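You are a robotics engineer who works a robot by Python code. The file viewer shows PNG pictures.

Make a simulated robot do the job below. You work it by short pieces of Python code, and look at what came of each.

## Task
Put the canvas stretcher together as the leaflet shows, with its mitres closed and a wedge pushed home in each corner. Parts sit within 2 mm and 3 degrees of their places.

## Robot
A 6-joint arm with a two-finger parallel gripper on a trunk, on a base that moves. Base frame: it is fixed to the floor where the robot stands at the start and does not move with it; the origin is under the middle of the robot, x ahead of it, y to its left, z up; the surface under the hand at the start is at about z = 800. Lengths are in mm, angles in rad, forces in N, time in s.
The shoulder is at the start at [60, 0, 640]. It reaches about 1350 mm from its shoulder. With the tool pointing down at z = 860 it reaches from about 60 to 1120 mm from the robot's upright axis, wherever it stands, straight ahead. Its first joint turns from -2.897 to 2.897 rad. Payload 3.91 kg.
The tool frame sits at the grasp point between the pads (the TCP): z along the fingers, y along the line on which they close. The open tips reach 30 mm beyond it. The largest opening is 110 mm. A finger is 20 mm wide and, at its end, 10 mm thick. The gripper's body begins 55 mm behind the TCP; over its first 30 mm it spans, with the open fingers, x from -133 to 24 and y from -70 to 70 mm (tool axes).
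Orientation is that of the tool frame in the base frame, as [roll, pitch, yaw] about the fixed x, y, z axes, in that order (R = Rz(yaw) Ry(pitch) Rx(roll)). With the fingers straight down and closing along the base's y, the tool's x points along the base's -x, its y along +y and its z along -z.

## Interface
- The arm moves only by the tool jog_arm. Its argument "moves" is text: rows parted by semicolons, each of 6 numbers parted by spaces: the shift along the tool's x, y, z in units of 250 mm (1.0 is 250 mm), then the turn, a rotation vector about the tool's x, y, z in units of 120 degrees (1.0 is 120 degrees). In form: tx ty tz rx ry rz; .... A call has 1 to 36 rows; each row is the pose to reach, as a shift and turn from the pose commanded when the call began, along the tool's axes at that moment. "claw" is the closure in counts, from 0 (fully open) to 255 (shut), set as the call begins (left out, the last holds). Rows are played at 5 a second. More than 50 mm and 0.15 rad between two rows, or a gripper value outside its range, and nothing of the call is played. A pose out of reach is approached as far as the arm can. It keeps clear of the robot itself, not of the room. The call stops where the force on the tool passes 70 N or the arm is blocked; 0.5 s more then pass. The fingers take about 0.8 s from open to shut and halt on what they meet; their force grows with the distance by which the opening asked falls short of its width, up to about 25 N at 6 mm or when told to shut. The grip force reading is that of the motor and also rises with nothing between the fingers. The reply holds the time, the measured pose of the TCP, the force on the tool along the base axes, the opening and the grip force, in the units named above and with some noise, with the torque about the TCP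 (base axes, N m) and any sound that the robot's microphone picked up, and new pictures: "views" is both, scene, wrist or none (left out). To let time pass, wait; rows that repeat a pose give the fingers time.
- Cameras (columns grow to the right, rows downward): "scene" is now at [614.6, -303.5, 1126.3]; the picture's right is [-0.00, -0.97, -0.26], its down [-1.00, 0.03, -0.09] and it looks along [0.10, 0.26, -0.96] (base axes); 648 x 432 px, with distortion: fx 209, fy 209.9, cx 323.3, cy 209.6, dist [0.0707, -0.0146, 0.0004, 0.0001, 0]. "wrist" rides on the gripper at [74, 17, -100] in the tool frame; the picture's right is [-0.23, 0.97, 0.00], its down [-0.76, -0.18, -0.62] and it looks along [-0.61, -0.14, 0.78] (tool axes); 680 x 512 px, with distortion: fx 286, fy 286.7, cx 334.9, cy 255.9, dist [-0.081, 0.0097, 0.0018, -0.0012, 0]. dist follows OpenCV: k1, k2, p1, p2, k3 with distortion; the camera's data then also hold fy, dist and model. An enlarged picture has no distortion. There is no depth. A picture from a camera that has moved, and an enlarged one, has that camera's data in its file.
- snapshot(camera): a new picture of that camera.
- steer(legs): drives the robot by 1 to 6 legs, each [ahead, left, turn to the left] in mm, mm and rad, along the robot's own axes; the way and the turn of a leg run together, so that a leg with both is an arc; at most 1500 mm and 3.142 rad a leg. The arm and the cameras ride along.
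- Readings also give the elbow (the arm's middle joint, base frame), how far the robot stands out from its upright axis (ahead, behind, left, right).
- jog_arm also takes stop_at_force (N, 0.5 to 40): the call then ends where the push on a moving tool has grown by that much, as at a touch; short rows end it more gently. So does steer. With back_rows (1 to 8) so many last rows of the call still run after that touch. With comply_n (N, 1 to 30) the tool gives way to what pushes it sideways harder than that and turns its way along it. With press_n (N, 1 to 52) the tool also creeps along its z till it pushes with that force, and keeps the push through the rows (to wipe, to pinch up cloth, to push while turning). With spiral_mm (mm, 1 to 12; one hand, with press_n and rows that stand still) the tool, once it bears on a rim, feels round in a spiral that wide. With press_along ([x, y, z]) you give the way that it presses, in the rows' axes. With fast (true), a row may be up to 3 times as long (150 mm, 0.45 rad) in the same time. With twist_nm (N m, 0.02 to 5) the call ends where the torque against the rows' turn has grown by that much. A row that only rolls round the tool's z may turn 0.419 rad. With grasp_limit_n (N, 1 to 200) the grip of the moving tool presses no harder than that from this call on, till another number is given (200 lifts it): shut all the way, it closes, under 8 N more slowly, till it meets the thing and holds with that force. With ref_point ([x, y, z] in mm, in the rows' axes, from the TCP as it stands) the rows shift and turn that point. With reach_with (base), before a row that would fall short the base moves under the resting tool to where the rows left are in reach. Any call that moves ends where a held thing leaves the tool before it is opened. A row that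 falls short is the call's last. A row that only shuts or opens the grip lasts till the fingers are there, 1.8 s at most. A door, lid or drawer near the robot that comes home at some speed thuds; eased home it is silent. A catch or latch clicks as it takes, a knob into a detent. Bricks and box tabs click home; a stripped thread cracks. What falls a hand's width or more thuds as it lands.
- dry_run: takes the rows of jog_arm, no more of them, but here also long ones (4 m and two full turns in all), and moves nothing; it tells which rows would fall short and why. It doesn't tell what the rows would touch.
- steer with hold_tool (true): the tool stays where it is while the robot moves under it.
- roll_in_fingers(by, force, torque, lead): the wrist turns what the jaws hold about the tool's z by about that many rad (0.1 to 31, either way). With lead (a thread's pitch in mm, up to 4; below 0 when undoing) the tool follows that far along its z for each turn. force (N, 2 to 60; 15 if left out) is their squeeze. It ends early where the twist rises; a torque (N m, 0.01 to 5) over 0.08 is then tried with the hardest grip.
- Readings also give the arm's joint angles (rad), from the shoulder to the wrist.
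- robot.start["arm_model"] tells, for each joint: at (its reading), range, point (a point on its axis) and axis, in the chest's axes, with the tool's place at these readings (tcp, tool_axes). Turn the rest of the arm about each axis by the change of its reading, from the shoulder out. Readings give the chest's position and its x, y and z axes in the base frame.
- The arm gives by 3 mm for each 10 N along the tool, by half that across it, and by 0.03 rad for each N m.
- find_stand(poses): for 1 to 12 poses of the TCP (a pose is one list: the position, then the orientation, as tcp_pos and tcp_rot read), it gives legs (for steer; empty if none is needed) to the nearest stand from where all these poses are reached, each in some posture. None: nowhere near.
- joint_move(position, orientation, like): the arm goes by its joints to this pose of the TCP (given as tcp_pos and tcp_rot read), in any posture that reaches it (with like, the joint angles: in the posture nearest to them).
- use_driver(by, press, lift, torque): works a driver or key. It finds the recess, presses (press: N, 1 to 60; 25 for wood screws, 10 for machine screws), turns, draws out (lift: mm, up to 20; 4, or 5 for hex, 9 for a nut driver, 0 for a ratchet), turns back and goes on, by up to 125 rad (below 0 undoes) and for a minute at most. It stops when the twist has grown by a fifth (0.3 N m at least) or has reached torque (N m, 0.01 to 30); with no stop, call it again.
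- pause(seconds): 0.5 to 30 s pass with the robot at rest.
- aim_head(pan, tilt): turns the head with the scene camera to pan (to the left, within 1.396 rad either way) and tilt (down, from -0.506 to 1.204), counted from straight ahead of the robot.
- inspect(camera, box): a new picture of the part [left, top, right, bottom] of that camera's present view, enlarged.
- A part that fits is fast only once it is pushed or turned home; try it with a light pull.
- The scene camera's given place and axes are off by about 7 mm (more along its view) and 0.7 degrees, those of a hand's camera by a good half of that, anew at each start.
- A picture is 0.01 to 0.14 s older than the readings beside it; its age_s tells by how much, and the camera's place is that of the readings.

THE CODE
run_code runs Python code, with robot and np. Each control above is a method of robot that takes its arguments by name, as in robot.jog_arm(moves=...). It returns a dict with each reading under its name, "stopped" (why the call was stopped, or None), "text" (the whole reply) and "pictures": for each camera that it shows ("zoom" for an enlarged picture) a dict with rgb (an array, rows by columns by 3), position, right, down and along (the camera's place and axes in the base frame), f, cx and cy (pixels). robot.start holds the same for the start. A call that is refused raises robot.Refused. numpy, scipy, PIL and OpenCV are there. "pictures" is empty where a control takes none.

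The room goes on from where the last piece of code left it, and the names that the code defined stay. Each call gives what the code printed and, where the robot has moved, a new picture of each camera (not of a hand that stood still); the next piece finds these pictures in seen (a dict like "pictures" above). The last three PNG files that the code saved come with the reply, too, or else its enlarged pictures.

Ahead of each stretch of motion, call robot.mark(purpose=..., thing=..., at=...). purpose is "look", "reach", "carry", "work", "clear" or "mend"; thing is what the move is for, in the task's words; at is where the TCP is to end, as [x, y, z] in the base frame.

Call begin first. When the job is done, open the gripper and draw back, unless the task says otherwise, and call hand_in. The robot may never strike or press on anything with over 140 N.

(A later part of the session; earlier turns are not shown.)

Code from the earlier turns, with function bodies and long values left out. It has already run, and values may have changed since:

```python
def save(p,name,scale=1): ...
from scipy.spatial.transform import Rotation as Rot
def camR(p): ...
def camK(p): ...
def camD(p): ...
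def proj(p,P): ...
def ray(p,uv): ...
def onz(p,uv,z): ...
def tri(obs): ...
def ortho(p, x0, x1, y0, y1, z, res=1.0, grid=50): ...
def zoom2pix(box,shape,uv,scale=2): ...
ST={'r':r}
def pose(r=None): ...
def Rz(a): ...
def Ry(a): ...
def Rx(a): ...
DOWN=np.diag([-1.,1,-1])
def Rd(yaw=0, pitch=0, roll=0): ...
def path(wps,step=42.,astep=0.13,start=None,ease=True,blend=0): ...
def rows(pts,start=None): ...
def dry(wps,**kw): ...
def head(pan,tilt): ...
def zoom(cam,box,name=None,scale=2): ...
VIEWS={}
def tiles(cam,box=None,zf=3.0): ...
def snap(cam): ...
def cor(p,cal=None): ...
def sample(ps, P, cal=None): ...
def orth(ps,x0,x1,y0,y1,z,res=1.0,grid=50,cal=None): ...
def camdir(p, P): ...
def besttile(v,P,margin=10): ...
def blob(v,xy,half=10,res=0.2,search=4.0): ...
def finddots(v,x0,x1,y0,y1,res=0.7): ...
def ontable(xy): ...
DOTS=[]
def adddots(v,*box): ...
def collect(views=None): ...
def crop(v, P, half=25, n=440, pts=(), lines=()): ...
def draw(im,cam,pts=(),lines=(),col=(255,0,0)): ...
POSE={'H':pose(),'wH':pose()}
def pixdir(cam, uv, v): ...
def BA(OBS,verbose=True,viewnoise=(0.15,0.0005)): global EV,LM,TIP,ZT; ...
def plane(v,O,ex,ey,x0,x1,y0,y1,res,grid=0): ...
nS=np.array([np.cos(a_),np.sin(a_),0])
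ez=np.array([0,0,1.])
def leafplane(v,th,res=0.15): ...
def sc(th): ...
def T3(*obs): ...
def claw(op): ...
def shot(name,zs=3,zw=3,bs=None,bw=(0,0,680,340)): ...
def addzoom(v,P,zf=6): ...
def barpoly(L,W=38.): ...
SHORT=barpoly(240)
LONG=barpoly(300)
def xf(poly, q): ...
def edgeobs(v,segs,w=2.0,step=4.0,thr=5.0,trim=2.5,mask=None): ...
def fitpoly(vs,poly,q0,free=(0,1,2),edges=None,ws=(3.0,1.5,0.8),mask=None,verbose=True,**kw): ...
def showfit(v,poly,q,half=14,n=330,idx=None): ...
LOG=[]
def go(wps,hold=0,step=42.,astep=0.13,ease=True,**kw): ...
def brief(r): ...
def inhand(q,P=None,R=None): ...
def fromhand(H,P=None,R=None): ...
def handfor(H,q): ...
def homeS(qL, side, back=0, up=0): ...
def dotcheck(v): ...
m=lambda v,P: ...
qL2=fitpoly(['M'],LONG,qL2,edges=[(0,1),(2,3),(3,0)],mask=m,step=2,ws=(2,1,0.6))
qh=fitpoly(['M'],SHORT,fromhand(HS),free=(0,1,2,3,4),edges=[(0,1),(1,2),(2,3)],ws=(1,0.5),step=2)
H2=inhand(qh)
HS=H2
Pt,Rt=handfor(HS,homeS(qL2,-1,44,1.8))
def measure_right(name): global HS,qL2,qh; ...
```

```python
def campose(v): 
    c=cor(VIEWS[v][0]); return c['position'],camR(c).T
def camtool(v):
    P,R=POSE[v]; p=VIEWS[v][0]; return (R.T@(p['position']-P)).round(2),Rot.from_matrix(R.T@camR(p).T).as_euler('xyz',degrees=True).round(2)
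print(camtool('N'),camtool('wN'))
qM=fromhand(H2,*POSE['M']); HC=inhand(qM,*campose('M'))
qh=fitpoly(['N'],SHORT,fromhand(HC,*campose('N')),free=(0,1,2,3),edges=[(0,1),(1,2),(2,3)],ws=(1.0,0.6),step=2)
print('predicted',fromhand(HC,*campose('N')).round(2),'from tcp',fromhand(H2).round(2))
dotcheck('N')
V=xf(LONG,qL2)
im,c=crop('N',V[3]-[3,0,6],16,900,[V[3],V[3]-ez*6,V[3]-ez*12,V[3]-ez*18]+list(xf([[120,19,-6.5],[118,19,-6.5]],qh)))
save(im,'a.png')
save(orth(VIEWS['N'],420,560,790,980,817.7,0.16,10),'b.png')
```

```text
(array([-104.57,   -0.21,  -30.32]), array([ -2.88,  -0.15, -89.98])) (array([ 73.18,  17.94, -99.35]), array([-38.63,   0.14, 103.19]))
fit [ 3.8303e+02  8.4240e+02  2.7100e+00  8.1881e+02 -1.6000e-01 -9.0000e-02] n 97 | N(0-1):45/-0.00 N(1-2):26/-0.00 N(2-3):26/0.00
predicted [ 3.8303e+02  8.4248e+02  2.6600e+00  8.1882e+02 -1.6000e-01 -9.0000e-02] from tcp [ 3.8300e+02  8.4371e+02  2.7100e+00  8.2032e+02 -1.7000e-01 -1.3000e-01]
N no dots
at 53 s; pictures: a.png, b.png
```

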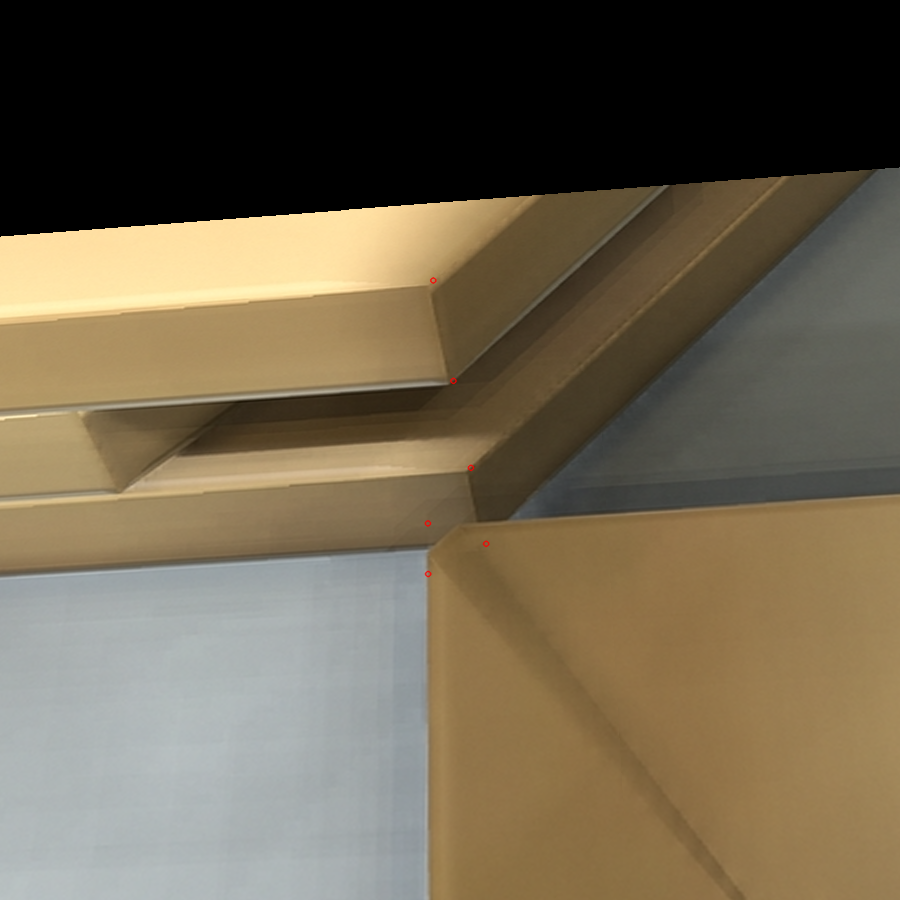

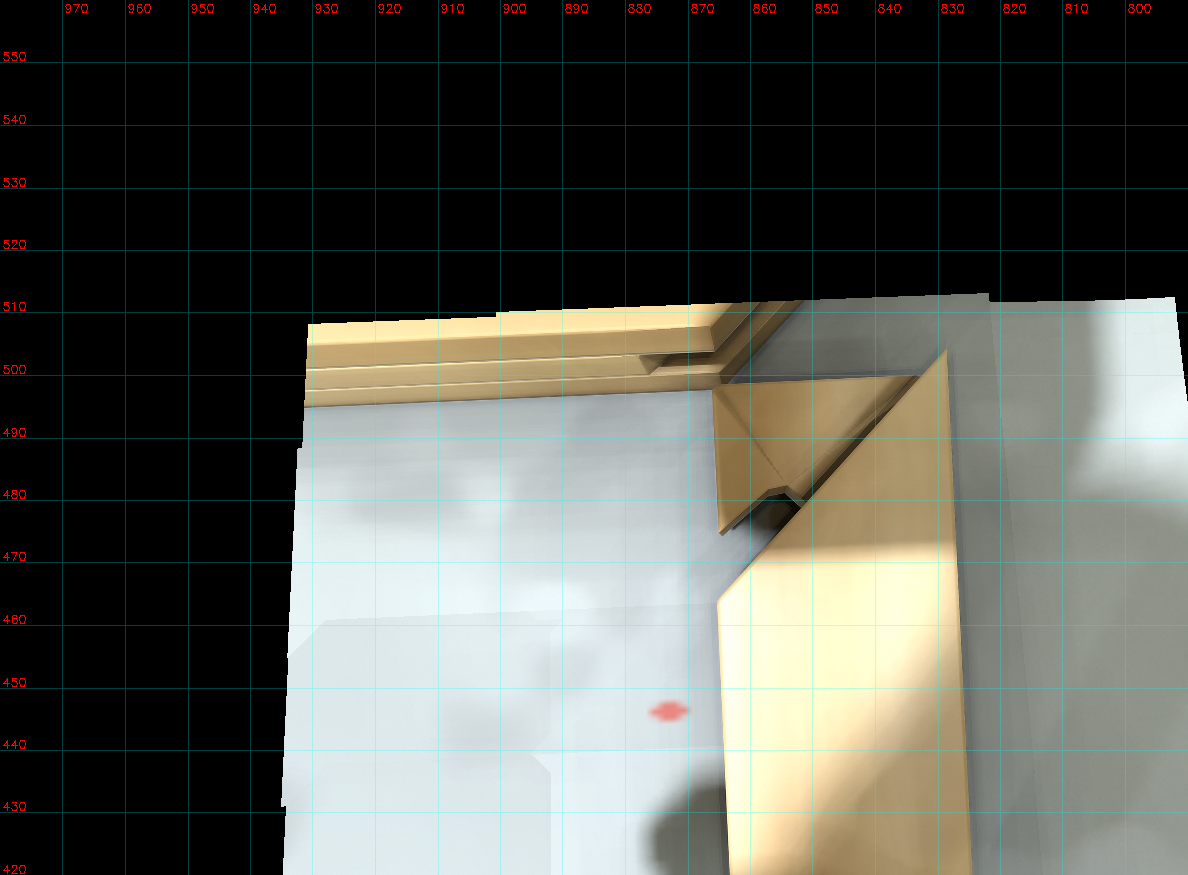

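```python
np.set_printoptions(suppress=True,linewidth=160)
def camnow():
    VIEWS['now']=[snap('scene')]; POSE['now']=pose(); return campose('now')
def held(): return fromhand(HC,*camnow())
def Tq(q):
    q=list(q)+[0,0][:max(0,6-len(q))]; return np.array([q[0],q[1],q[3]]),Rz(q[2])@Ry(-q[4])@Rx(q[5])
def rel(q,qt):
    # q in the frame of qt: along, left, up, yaw, pitch, roll
    P,R=Tq(q); Pt,Rt=Tq(qt); e=Rot.from_matrix(Rt.T@R).as_euler('ZYX',degrees=True); return np.r_[Rt.T@(P-Pt),e[0],-e[1],e[2]].round(2)
def off(q,along=0,left=0,up=0,yaw=0,pitch=0,roll=0):
    P,R=Tq(q); P=P+R@np.array([along,left,up]); e=Rot.from_matrix(R@Rz(yaw)@Ry(-pitch)@Rx(roll)).as_euler('ZYX',degrees=True); return np.array([P[0],P[1],e[0],P[2],-e[1],e[2]])
def tcpfor(qt,qnow):
    return handfor(inhand(qnow),qt)
HC=inhand(qh,*campose('N'))
home=homeS(qL2,-1); q=held(); print('rel',rel(q,home))
Pt,Rt=tcpfor(off(home,-40,-0.2,0.2),q)
r=go([(Pt,Rt,2)],hold=3,ease=False)
q=held(); print('rel',rel(q,home))
```

```text
rel [-44.     0.48   1.11   0.21  -0.16  -0.09]
t 54.2 tcp [377.3, 841.1, 836.3] yaw/pitch/roll 2.90 -0.29 -0.03 F [-0.3, 1.1, -0.8] T [-0.01, -0.01, 0.0] open 37.7 grip 25.0 stopped None
    ['mean force: [0.15, -0.19, -0.54]']
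    err [ 0.62 -0.21  0.24] [-0.1   0.15  0.21] rows 6
rel [-39.29   0.05   0.16   0.22  -0.13  -0.1 ]
at 54 s; pictures: scene, wrist
```

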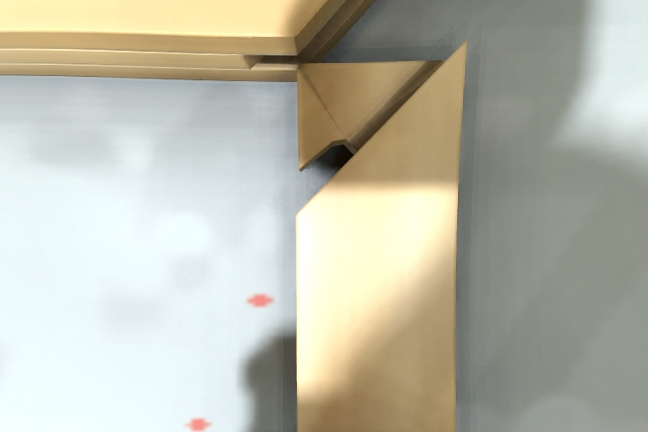

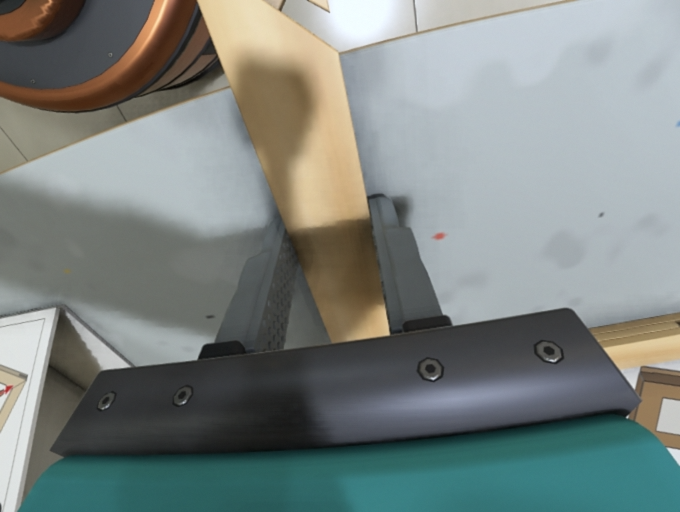

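```python
def nose(q,home,L=120): 
    d=rel(q,home); return np.array([d[0],d[1]+L*np.radians(d[3]),d[2]+L*np.radians(d[4])]).round(2)
def shift(home,d,step=2.,hold=2,**kw):
    P,R=pose(); return go([(P+Tq(home)[1]@np.array(d,float),R,step)],hold=hold,ease=False,**kw)
robot.mark(purpose='work',thing='first short bar into the long bar',at=list(tcpfor(home,q)[0].round(1)))
n_=nose(q,home); print(n_)
r=shift(home,[8,-0.1-n_[1],0],2.0,stop_at_force=6)
q=held(); print('rel',rel(q,home),'nose',nose(q,home))
def checkL2(name,q0,ws=(2.5,1,0.6),side=-1):
    VIEWS[name]=[snap('scene')]+tiles('scene',[0,0,648,150],3); POSE[name]=pose()
    V=xf(LONG,q0); hq=held_q
    def m(v,P):
        d=Tq(hq)[1].T@(P-Tq(hq)[0]); return True
    return fitpoly([name],LONG,q0,edges=[(0,1),(2,3),(3,0) if side<0 else (1,2)],step=1.5,ws=ws,trim=1.0)
held_q=q
qq=checkL2('O',qL2); print('L2 moved',rel(qq,qL2))
save(orth(VIEWS['O'],460,560,800,940,817.7,0.12,10),'a.png')
```

```text
[-39.29   0.51  -0.11]
t 55.8 tcp [384.9, 842.5, 835.8] yaw/pitch/roll 2.90 -0.29 -0.03 F [-0.5, 0.7, 0.1] T [-0.01, 0.01, 0.0] open 37.7 grip 24.8 stopped None
    ['mean force: [-0.12, 0.06, -0.97]']
    err [-0.42  1.66 -0.5 ] [ 0. -0. -0.] rows 7
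rel [-31.52  -0.2    0.42   0.22  -0.16  -0.1 ] nose [-31.52   0.26   0.08]
fit [521.73 979.16  92.64 817.7    0.     0.  ] n 55 | O(2-3):42/-0.01 O(3-0):13/-0.00
L2 moved [ 0.06  0.47  0.    0.14 -0.    0.  ]
at 56 s; pictures: scene, wrist, a.png
```

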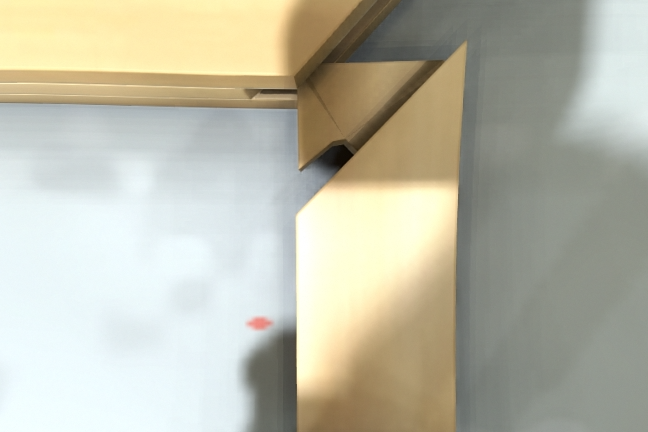

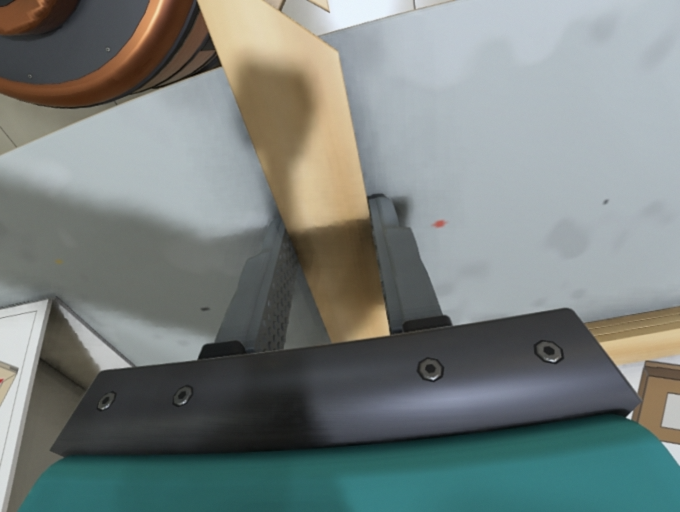

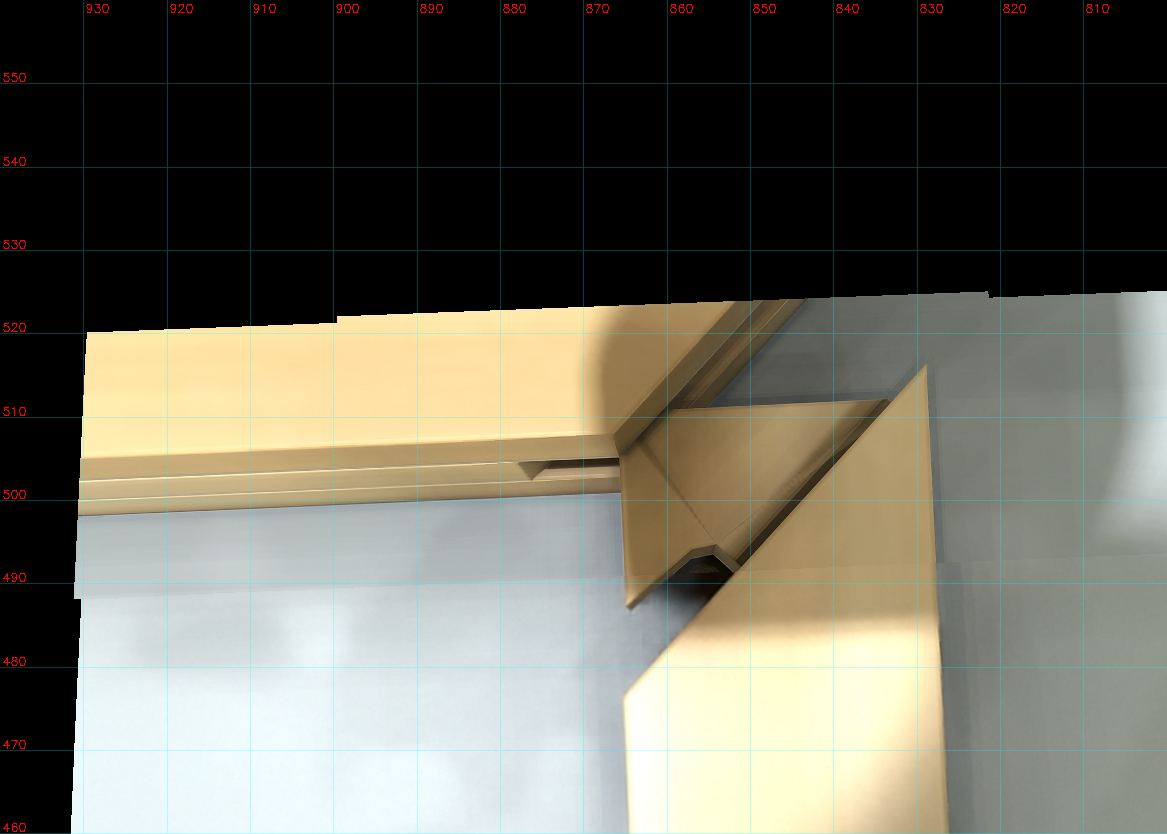

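```python
r=shift(home,[23.5,-0.4,0],3.0,stop_at_force=6)
q=held(); print('rel',rel(q,home),'nose',nose(q,home))
qq=checkL2('O',qL2); print('L2 moved',rel(qq,qL2)); print('in L2',nose(q,homeS(qq,-1)),rel(q,homeS(qq,-1)))
save(orth(VIEWS['O'],470,570,800,940,817.7,0.12,10),'a.png')
```

```text
t 58.0 tcp [409.3, 841.5, 836.4] yaw/pitch/roll 2.90 -0.34 -0.03 F [0.1, 0.5, -1.5] T [-0.04, 0.03, 0.0] open 37.7 grip 25.6 stopped None
    ['mean force: [-0.3, 0.02, -0.97]']
    err [ 0.9  -1.63  0.6 ] [-0.    0.06  0.  ] rows 10
rel [-7.78 -0.93  0.31  0.22 -0.22 -0.12] nose [-7.78 -0.47 -0.15]
fit [522.34 979.35  92.43 817.7    0.     0.  ] n 77 | O(2-3):42/0.00 O(3-0):35/-0.01
L2 moved [ 0.22 -0.15  0.   -0.07 -0.    0.  ]
in L2 [-7.76 -0.69 -0.15] [-7.76 -1.3   0.31  0.29 -0.22 -0.12]
at 58 s; pictures: scene, wrist, a.png
```

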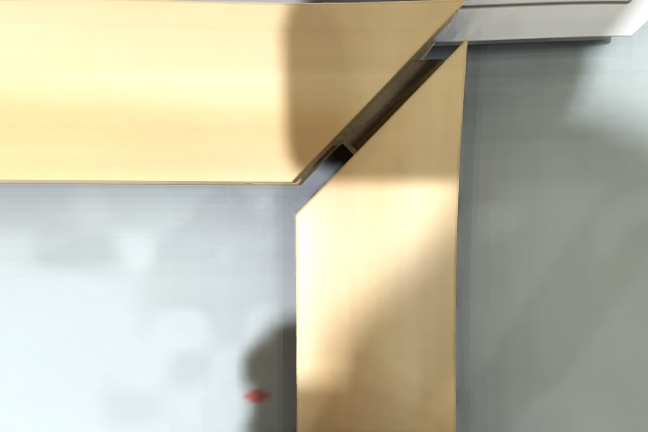

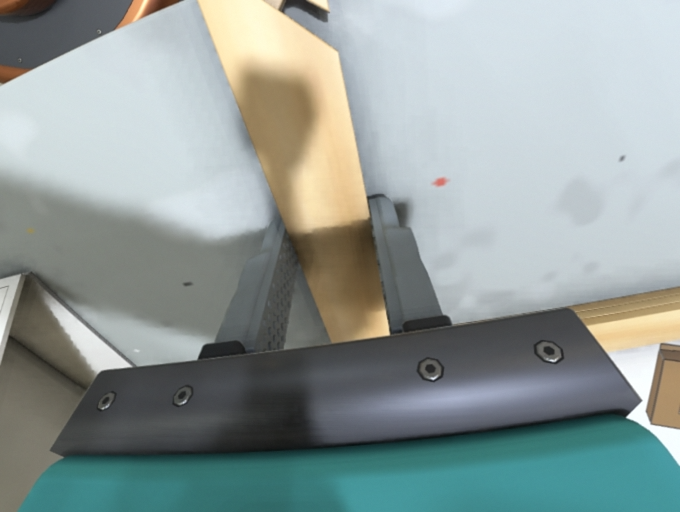

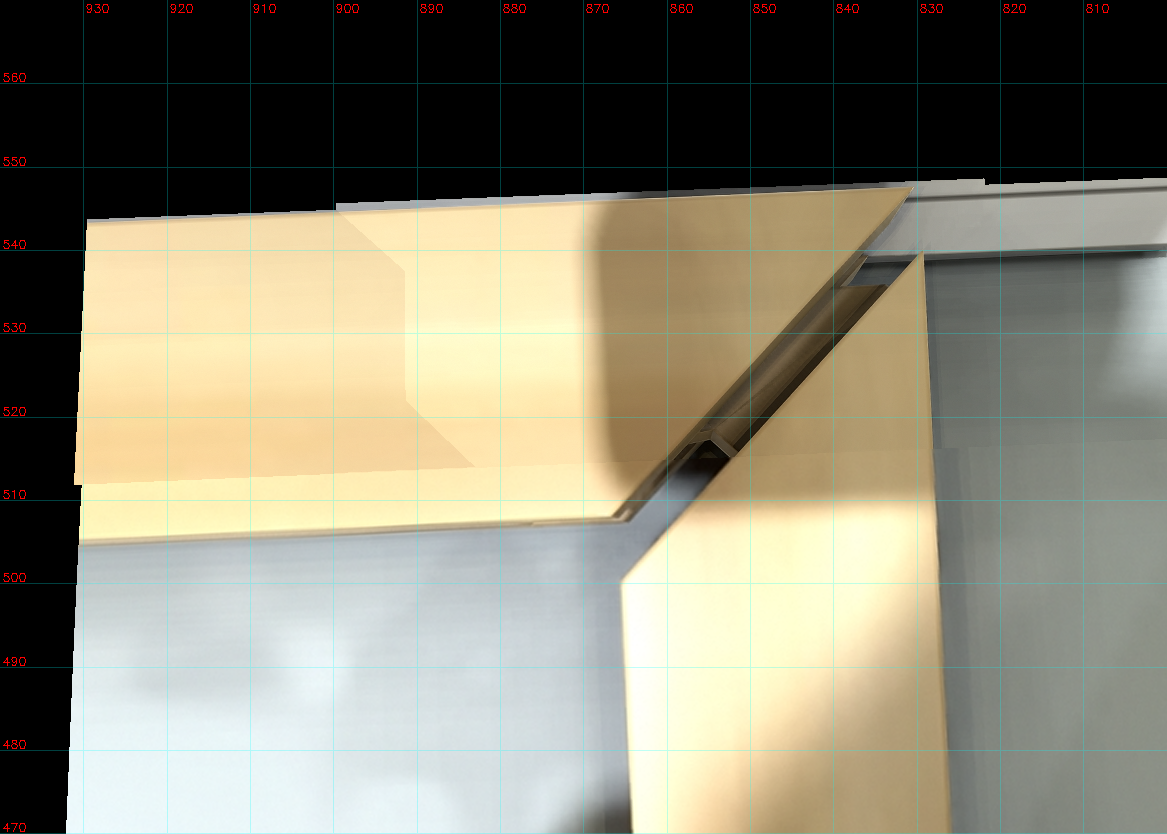

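```python
r=shift(home,[8.0,0.7,0],1.6,stop_at_force=6)
q=held(); print('rel',rel(q,home),'nose',nose(q,home))
qq=checkL2('O',qL2); print('L2 moved',rel(qq,qL2)); print('in L2',nose(q,homeS(qq,-1)),rel(q,homeS(qq,-1)))
save(orth(VIEWS['O'],470,570,800,940,817.7,0.12,10),'a.png')
```

```text
t 59.8 tcp [417.3, 841.7, 835.2] yaw/pitch/roll 2.84 -0.23 0.03 F [-0.4, -0.6, 0.8] T [-0.02, 0.11, -0.02] open 37.7 grip 24.7 stopped None
    ['mean force: [-0.08, 0.02, 0.73]']
    err [ 0.04 -0.85 -1.2 ] [ 0.07 -0.11 -0.06] rows 8
rel [ 0.51 -0.81 -0.14  0.18 -0.13 -0.09] nose [ 0.51 -0.43 -0.41]
fit [522.41 979.46  92.43 817.7    0.     0.  ] n 143 | O(0-1):66/0.04 O(2-3):42/0.08 O(3-0):35/-0.01
L2 moved [ 0.33 -0.23  0.   -0.07 -0.    0.  ]
in L2 [ 0.45 -0.76 -0.41] [ 0.45 -1.28 -0.14  0.25 -0.13 -0.09]
at 60 s; pictures: scene, wrist, a.png
```

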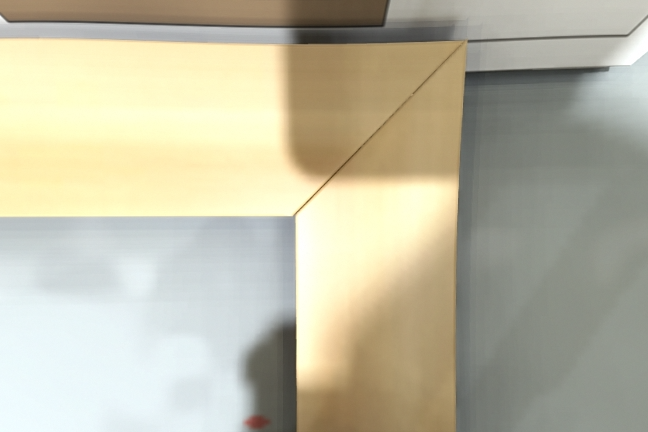

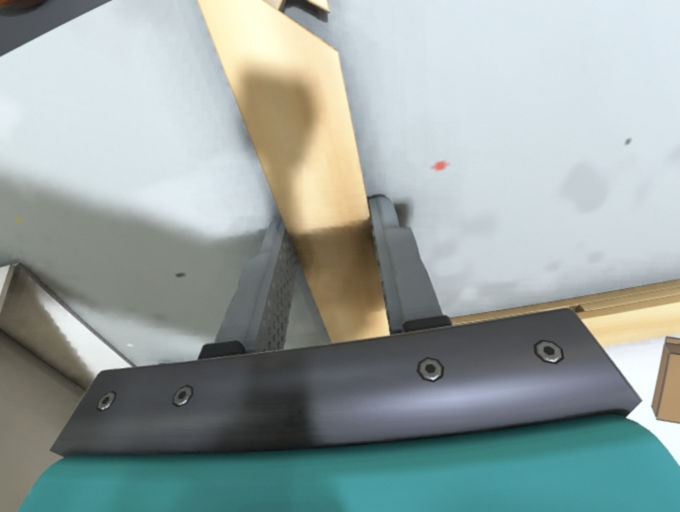

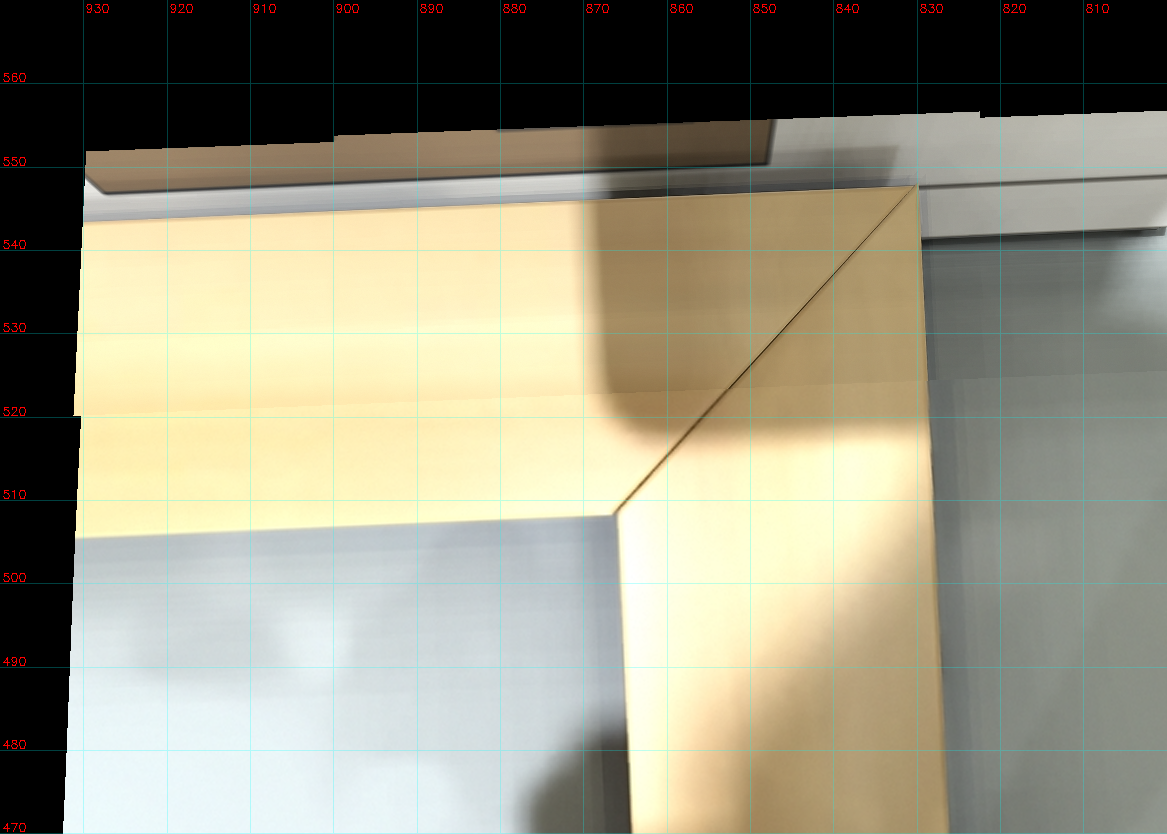

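```python
P,R=pose(); Rh=Tq(home)[1]
r=go([(P+Rh@[1.0,0.6,0.2],R,0.6),(P+Rh@[-3.0,0.6,0.2],R,1.2)],hold=2,ease=False)
q=held(); print('rel',rel(q,home),'nose',nose(q,home))
qq=checkL2('O',qL2,ws=(4,2,1,0.6)); print('L2 moved',rel(qq,qL2)); print('in L2',nose(q,homeS(qq,-1)),rel(q,homeS(qq,-1)))
save(orth(VIEWS['O'],470,570,800,940,817.7,0.12,10),'a.png')
```

```text
t 61.6 tcp [413.8, 842.8, 835.4] yaw/pitch/roll 2.90 -0.17 0.03 F [-0.7, -0.2, -0.9] T [0.01, 0.01, -0.01] open 37.7 grip 25.5 stopped None
    ['mean force: [-0.28, -0.11, -0.57]']
    err [-0.48  0.63 -0.  ] [ 0.   -0.06  0.06] rows 8
rel [-2.59 -0.43 -0.01  0.2  -0.14 -0.1 ] nose [-2.59 -0.01 -0.3 ]
fit [521.99 979.3   92.38 817.7    0.     0.  ] n 145 | O(0-1):67/0.02 O(2-3):43/0.04 O(3-0):35/-0.02
L2 moved [ 0.19  0.21  0.   -0.12 -0.    0.  ]
in L2 [-2.1  -0.14 -0.3 ] [-2.1  -0.83 -0.01  0.33 -0.14 -0.1 ]
at 62 s; pictures: scene, wrist, a.png
```

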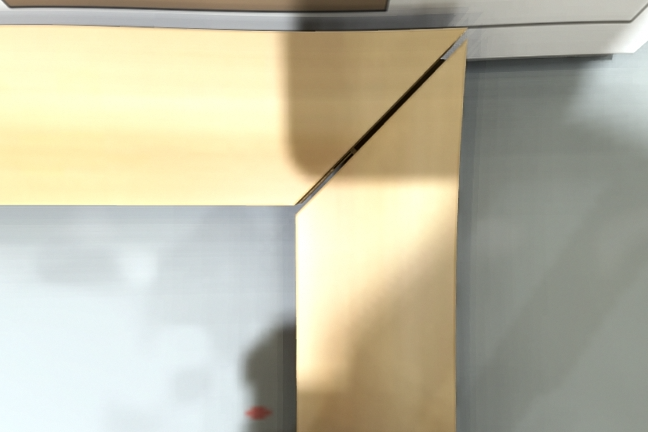

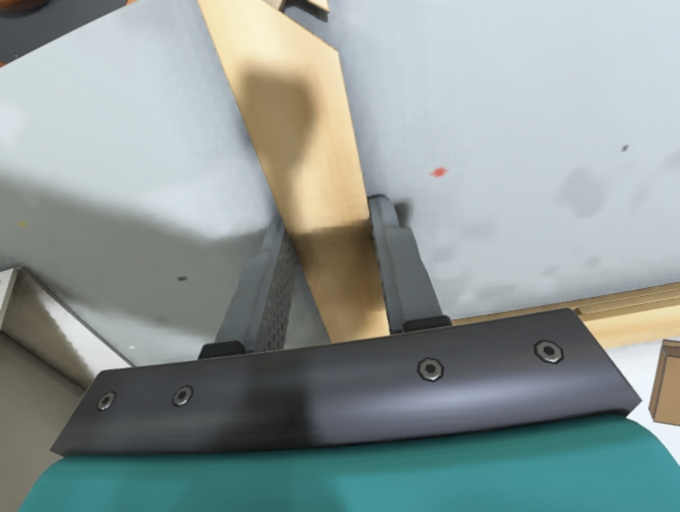

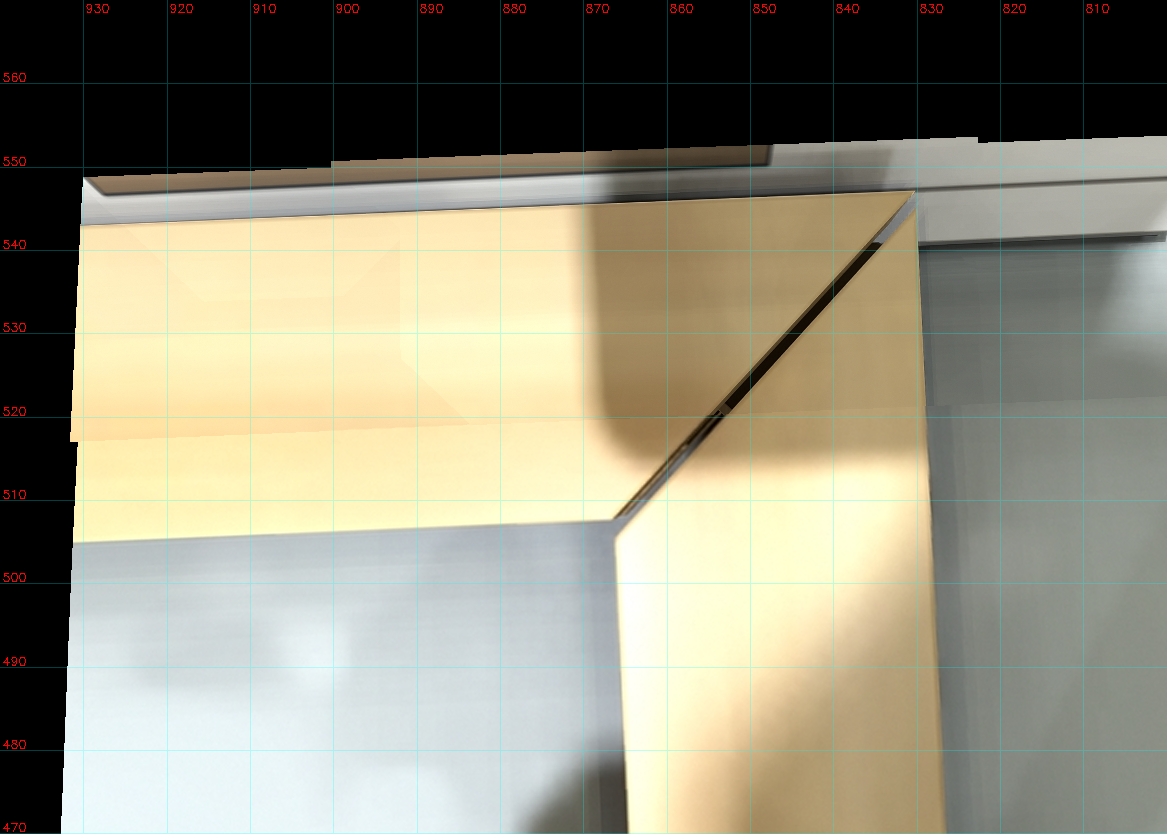

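```python
r=shift(home,[4.2,0.35,0],1.0,hold=4)
print(r['text'])
q=held(); print('rel',rel(q,home),'nose',nose(q,home))
qq=checkL2('O',qL2,ws=(4,2,1,0.6)); print('L2 moved',rel(qq,qL2)); print('in L2',nose(q,homeS(qq,-1)),rel(q,homeS(qq,-1)))
save(orth(VIEWS['O'],470,570,800,940,817.7,0.12,10),'a.png')
```

```text
t 63.5 tcp [418.6, 841.4, 835.8] yaw/pitch/roll 2.90 -0.29 0.03 F [-0.7, -0.4, -1.1] T [0.02, 0.06, -0.01] open 37.7 grip 25.6 stopped None
    ['mean force: [-0.71, -0.21, -0.67]']
    err [ 0.62 -1.93  0.4 ] [-0.01  0.11  0.  ] rows 9
time_s: 63.5
tcp_pos: [418.6, 841.4, 835.8]
tcp_rot: [3.141, -0.005, -3.091]
wrist_force: [-0.7, -0.4, -1.1]
mean force: [-0.71, -0.21, -0.67]
wrist_torque: [0.02, 0.06, -0.01]
opening: 37.7
grip_force: 25.6
joint angles: [-0.843, -0.066, 0.0, 2.077, 0.003, 1.129, 0.791]
elbow: [76.8, 459.6, 1234.1]
joints allow a turn about the tool's z of: [2.094, -3.665]
robot x, y, heading: [7.1, 452.5, -0.003]
stands out: [534.0, 305.0, 461.0, 305.0]
chest position: [69.1, 452.8, 640.0]
chest axes: [[1.0, -0.0016, -0.002], [0.0016, 1.0, -0.0013], [0.002, 0.0013, 1.0]]
head pan, tilt: [0.002, 0.052]
rel [ 0.64 -0.47  0.34  0.2  -0.24 -0.1 ] nose [ 0.64 -0.05 -0.16]
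fit [522.25 979.88  92.5  817.7    0.     0.  ] n 144 | O(0-1):66/0.02 O(2-3):43/0.04 O(3-0):35/-0.02
L2 moved [ 0.76 -0.08  0.    0.   -0.    0.  ]
in L2 [ 0.54 -0.8  -0.16] [ 0.54 -1.22  0.34  0.2  -0.24 -0.1 ]
at 64 s; pictures: scene, wrist, a.png
```

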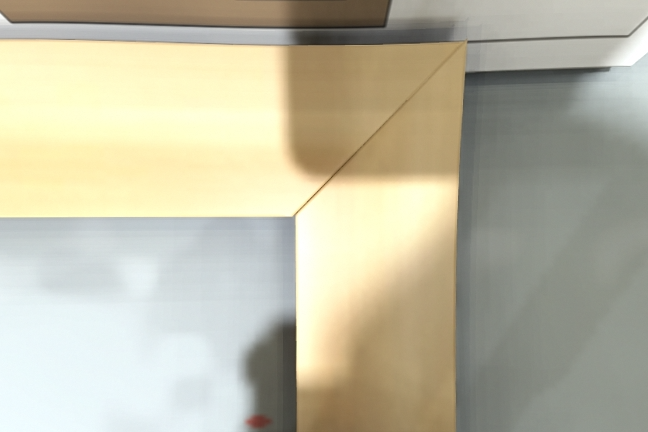

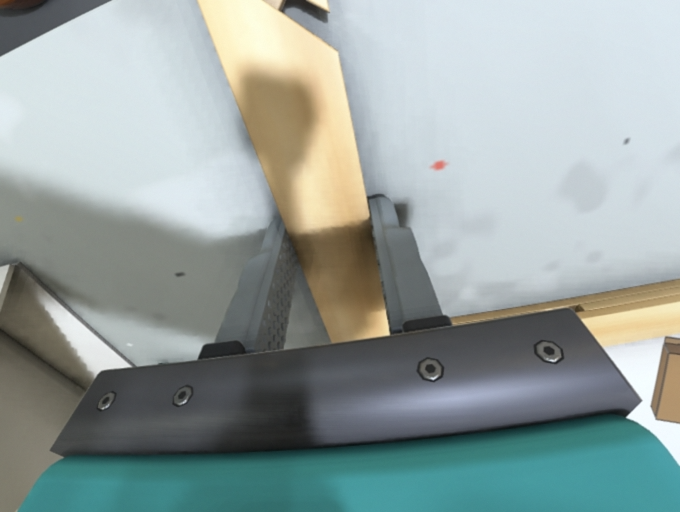

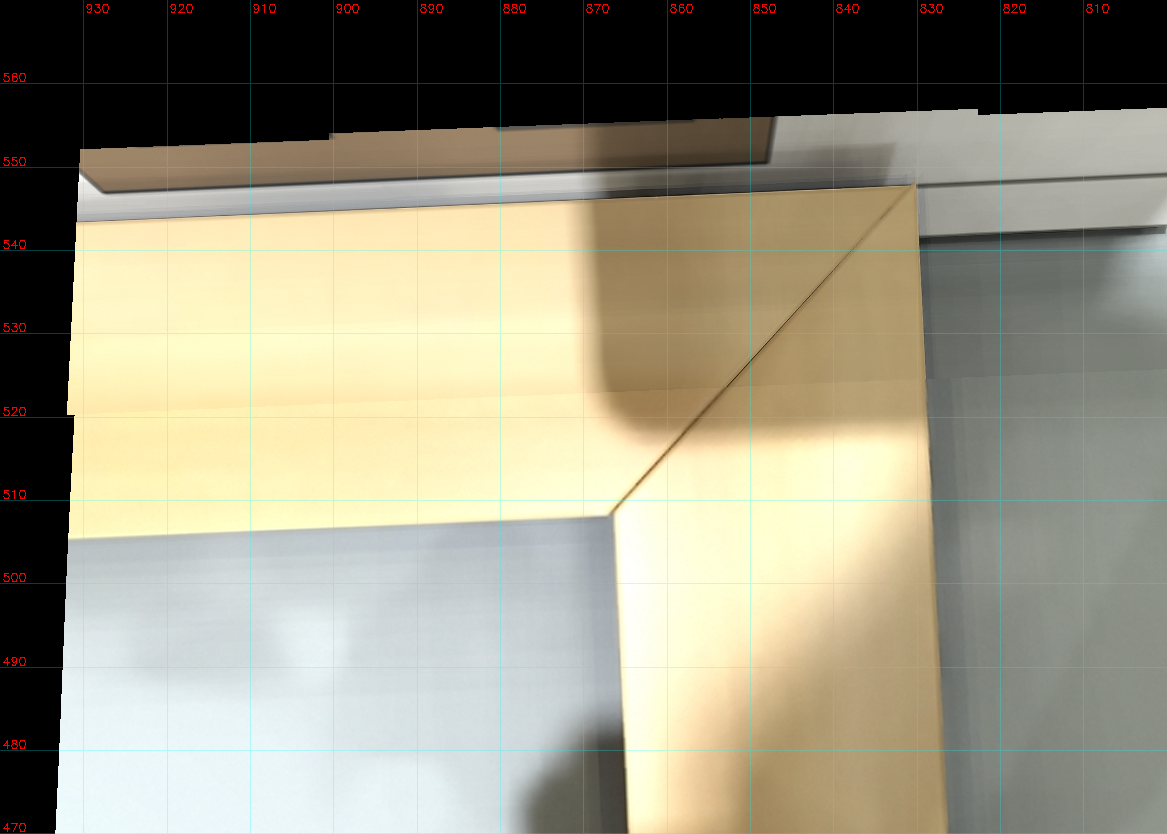

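```python
qL2=qq.copy(); home=homeS(qL2,-1)
Pt,Rt=tcpfor(off(home,-0.1,-0.1,0.1,0,-0.1),q)
r=go([(Pt,Rt,0.7)],hold=3,ease=False)
q=held(); print('rel',rel(q,home),'nose',nose(q,home))
qq=checkL2('O',qL2,ws=(2,1,0.6)); print('L2 moved',rel(qq,qL2)); print('in L2',nose(q,homeS(qq,-1)),rel(q,homeS(qq,-1)))
save(orth(VIEWS['O'],470,570,800,940,817.7,0.12,10),'a.png')
```

```text
t 64.6 tcp [416.6, 843.0, 835.2] yaw/pitch/roll 2.38 -0.06 0.03 F [0.0, -1.2, 0.9] T [0.0, 0.13, 0.0] open 37.7 grip 25.1 stopped None
    ['mean force: [0.26, -0.72, 1.09]']
    err [-1.26  0.51 -0.33] [-0.09 -0.1  -0.31] rows 5
rel [ 0.35 -0.22 -0.04 -0.25 -0.   -0.16] nose [ 0.35 -0.74 -0.04]
fit [522.31 979.96  92.45 817.7    0.     0.  ] n 144 | O(0-1):66/0.03 O(2-3):43/0.05 O(3-0):35/-0.03
L2 moved [ 0.07 -0.07  0.   -0.06 -0.    0.  ]
in L2 [ 0.42 -0.79 -0.04] [ 0.42 -0.39 -0.04 -0.19 -0.   -0.16]
at 65 s; pictures: scene, wrist, a.png
```

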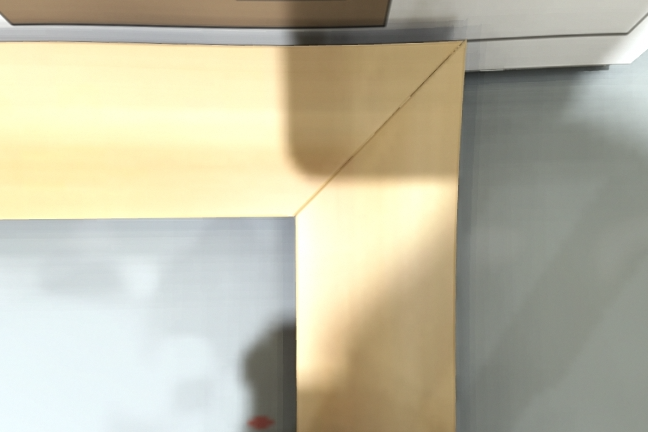

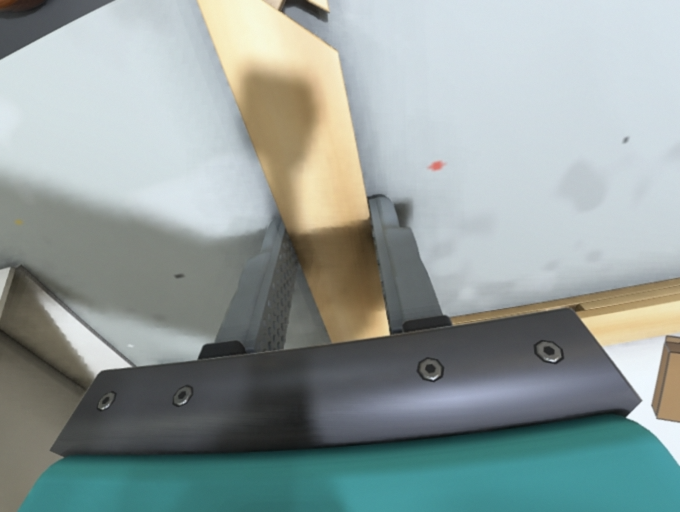

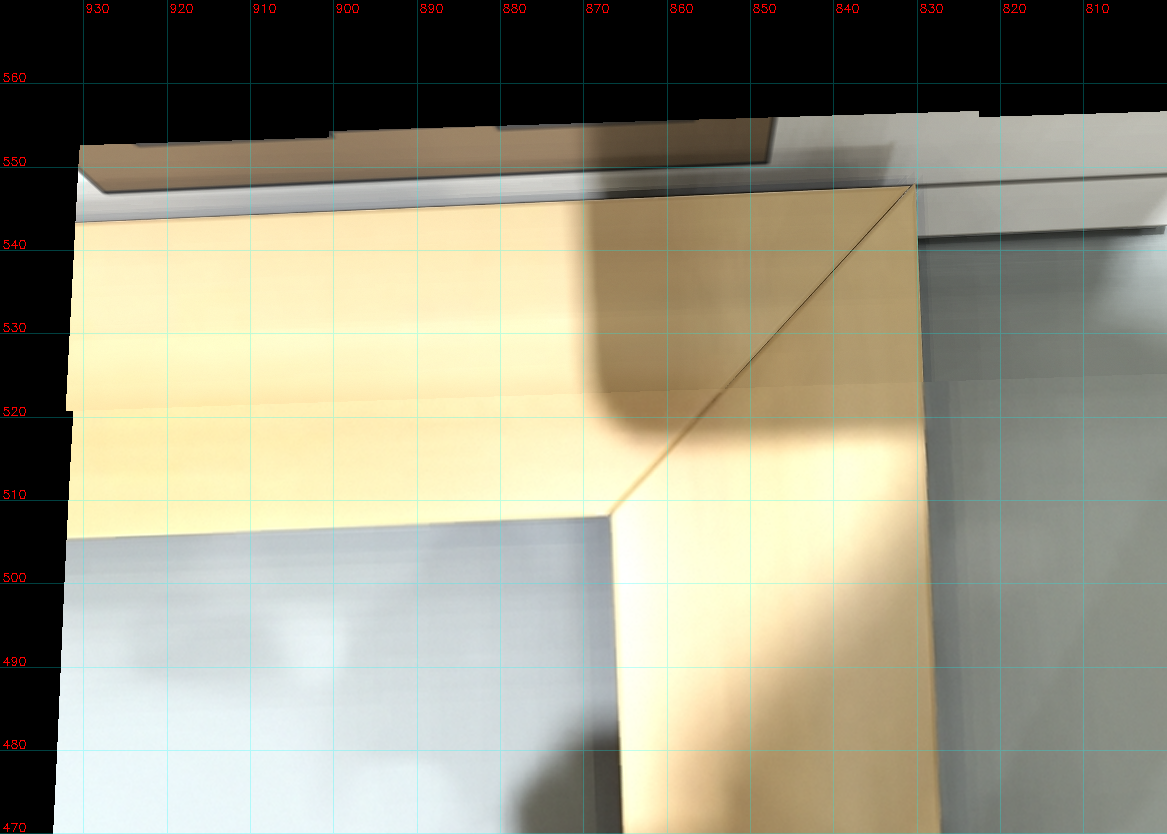

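```python
P,R=pose()
robot.mark(purpose='clear',thing='first short bar',at=[395,842,935])
pts=[(P,R)]*2+path([(P+ez*25,R,12),(P+[-22,-1,100],R,35)])
def play(pts,**kw):
    assert len(pts)<=36,len(pts)
    st=pose(); r=robot.jog_arm(moves=rows(pts),**kw); ST['r']=r; brief(r); P,R=pose()
    print('    err',(P-pts[-1][0]).round(2),np.degrees(Rot.from_matrix(R@pts[-1][1].T).as_rotvec()).round(2),'rows',len(pts))
    LOG.append((st,pts[-1],(P,R),r['joint angles'],r['stopped'])); return r
r=play(pts,claw=claw(58))
shot('P',3,0)
qL2b=fitpoly(['P'],LONG,qL2,edges=[(0,1),(2,3)],free=(0,2),ws=(1.5,0.8))
qSR=fitpoly(['P'],SHORT,homeS(qL2,-1),edges=[(0,1),(2,3),(3,0)],ws=(1.5,0.8)); print('right bar in base bar',rel(qSR,homeS(qL2,-1)))
qS1=fitpoly(['J'],SHORT,(445,-303,101.26,817.8),ws=(3,1.5,1)); fitpoly(['wJ'],SHORT,qS1,ws=(2,1))
save(orth(VIEWS['P'],290,600,740,1120,817.7,0.33,20),'a.png'); save(showfit('J',SHORT,qS1),'b.png')
```

```text
t 66.9 tcp [394.2, 843.5, 935.4] yaw/pitch/roll 2.44 -0.11 0.38 F [0.6, 0.0, 0.5] T [0.01, 0.01, 0.02] open 57.6 grip 0.0 stopped None
    err [-0.4  1.5  0.2] [0.34 0.07 0.06] rows 8
fit [521.97 979.88  92.52 817.7    0.     0.  ] n 116 | P(0-1):62/0.07 P(2-3):54/0.05
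fit [427.36 844.46   2.34 817.7    0.     0.  ] n 102 | P(0-1):56/0.01 P(2-3):41/0.01 P(3-0):5/0.01
right bar in base bar [ 0.29 -0.15  0.   -0.16 -0.    0.  ]
fit [ 444.83 -303.84  101.25  817.8     0.      0.  ] n 127 | J(0-1):60/0.02 J(1-2):13/0.06 J(2-3):41/0.01 J(3-0):13/0.10
fit [ 445.01 -304.53  101.27  817.8     0.      0.  ] n 126 | wJ(0-1):60/-0.06 wJ(1-2):13/0.06 wJ(2-3):40/-0.07 wJ(3-0):13/0.11
at 67 s; pictures: scene, wrist, a.png, b.png
```

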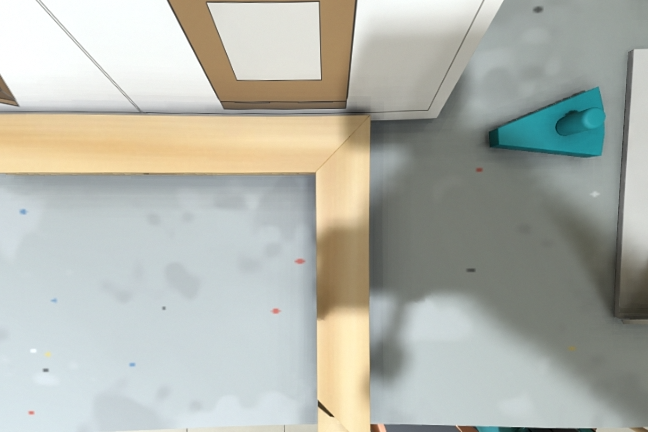

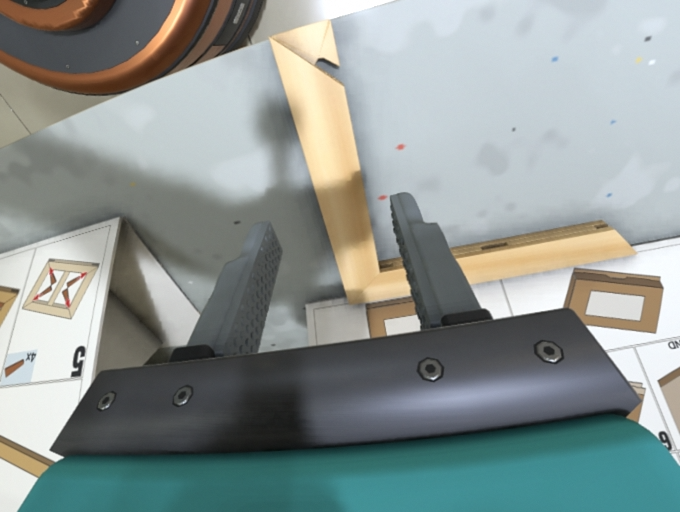

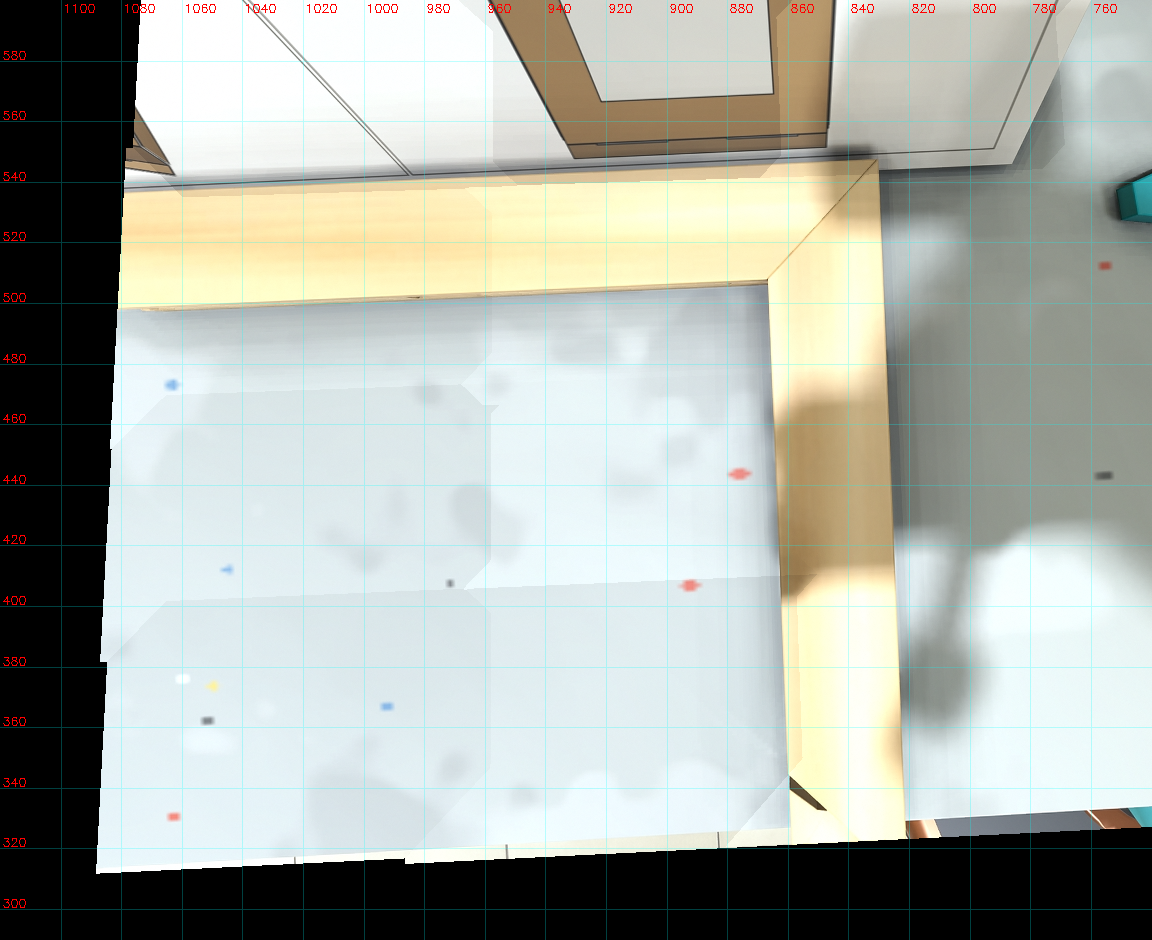

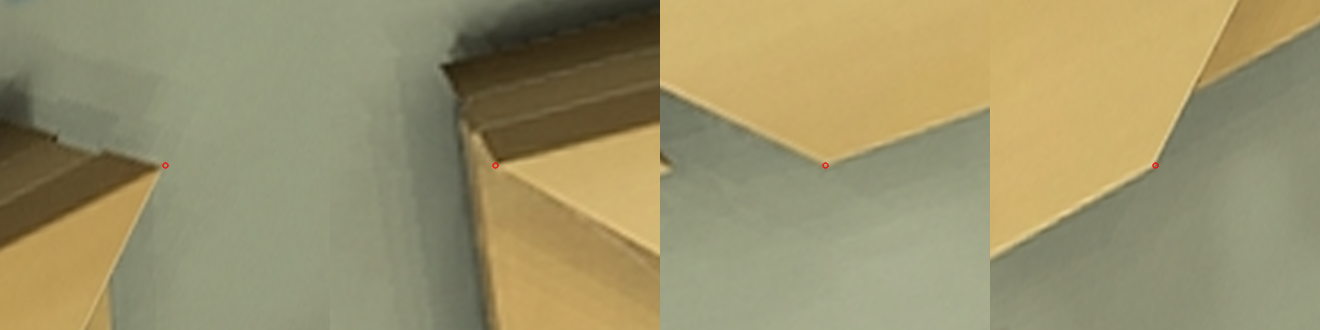

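```python
def smooth(pts,n=1):
    # round the corners of a row list a little
    P=np.array([p for p,_ in pts]); P0=pose()[0]
    for _ in range(n):
        Q=np.vstack([P0,P]); P[:-3]=(0.25*Q[:-2]+0.5*Q[1:-1]+0.25*Q[2:])[:-2]
    return [(P[i],pts[i][1]) for i in range(len(pts))]
G=xf([[10,0]],qS1)[0]; G[2]=833.5; yg=qS1[2]-180; Rg=Rd(yg); print(G,yg)
robot.mark(purpose='reach',thing='second short bar',at=list(G.round(1)))
wps=[((335,640,960),Rd(-10),47),((335,230,960),Rd(-45),47),(G+[-8,30,85],Rg,47),(G+[0,0,40],Rg,30),(G+[0,0,8],Rg,22)]
pts=smooth(path(wps),2); print(len(pts),robot.dry_run(moves=rows(pts))['text'])
r=play(pts+[pts[-1]])
```

```text
[ 442.87919044 -294.03275494  833.5       ] -78.74775952754042
29 every row is in reach
t 74.2 tcp [445.3, -296.1, 843.2] yaw/pitch/roll -78.76 0.29 0.21 F [1.2, 1.0, -0.5] T [0.01, -0.03, 0.03] open 57.6 grip 0.0 stopped None
    err [ 2.42 -2.07  1.7 ] [-0.24 -0.26 -0.01] rows 30
at 74 s; pictures: scene, wrist
```

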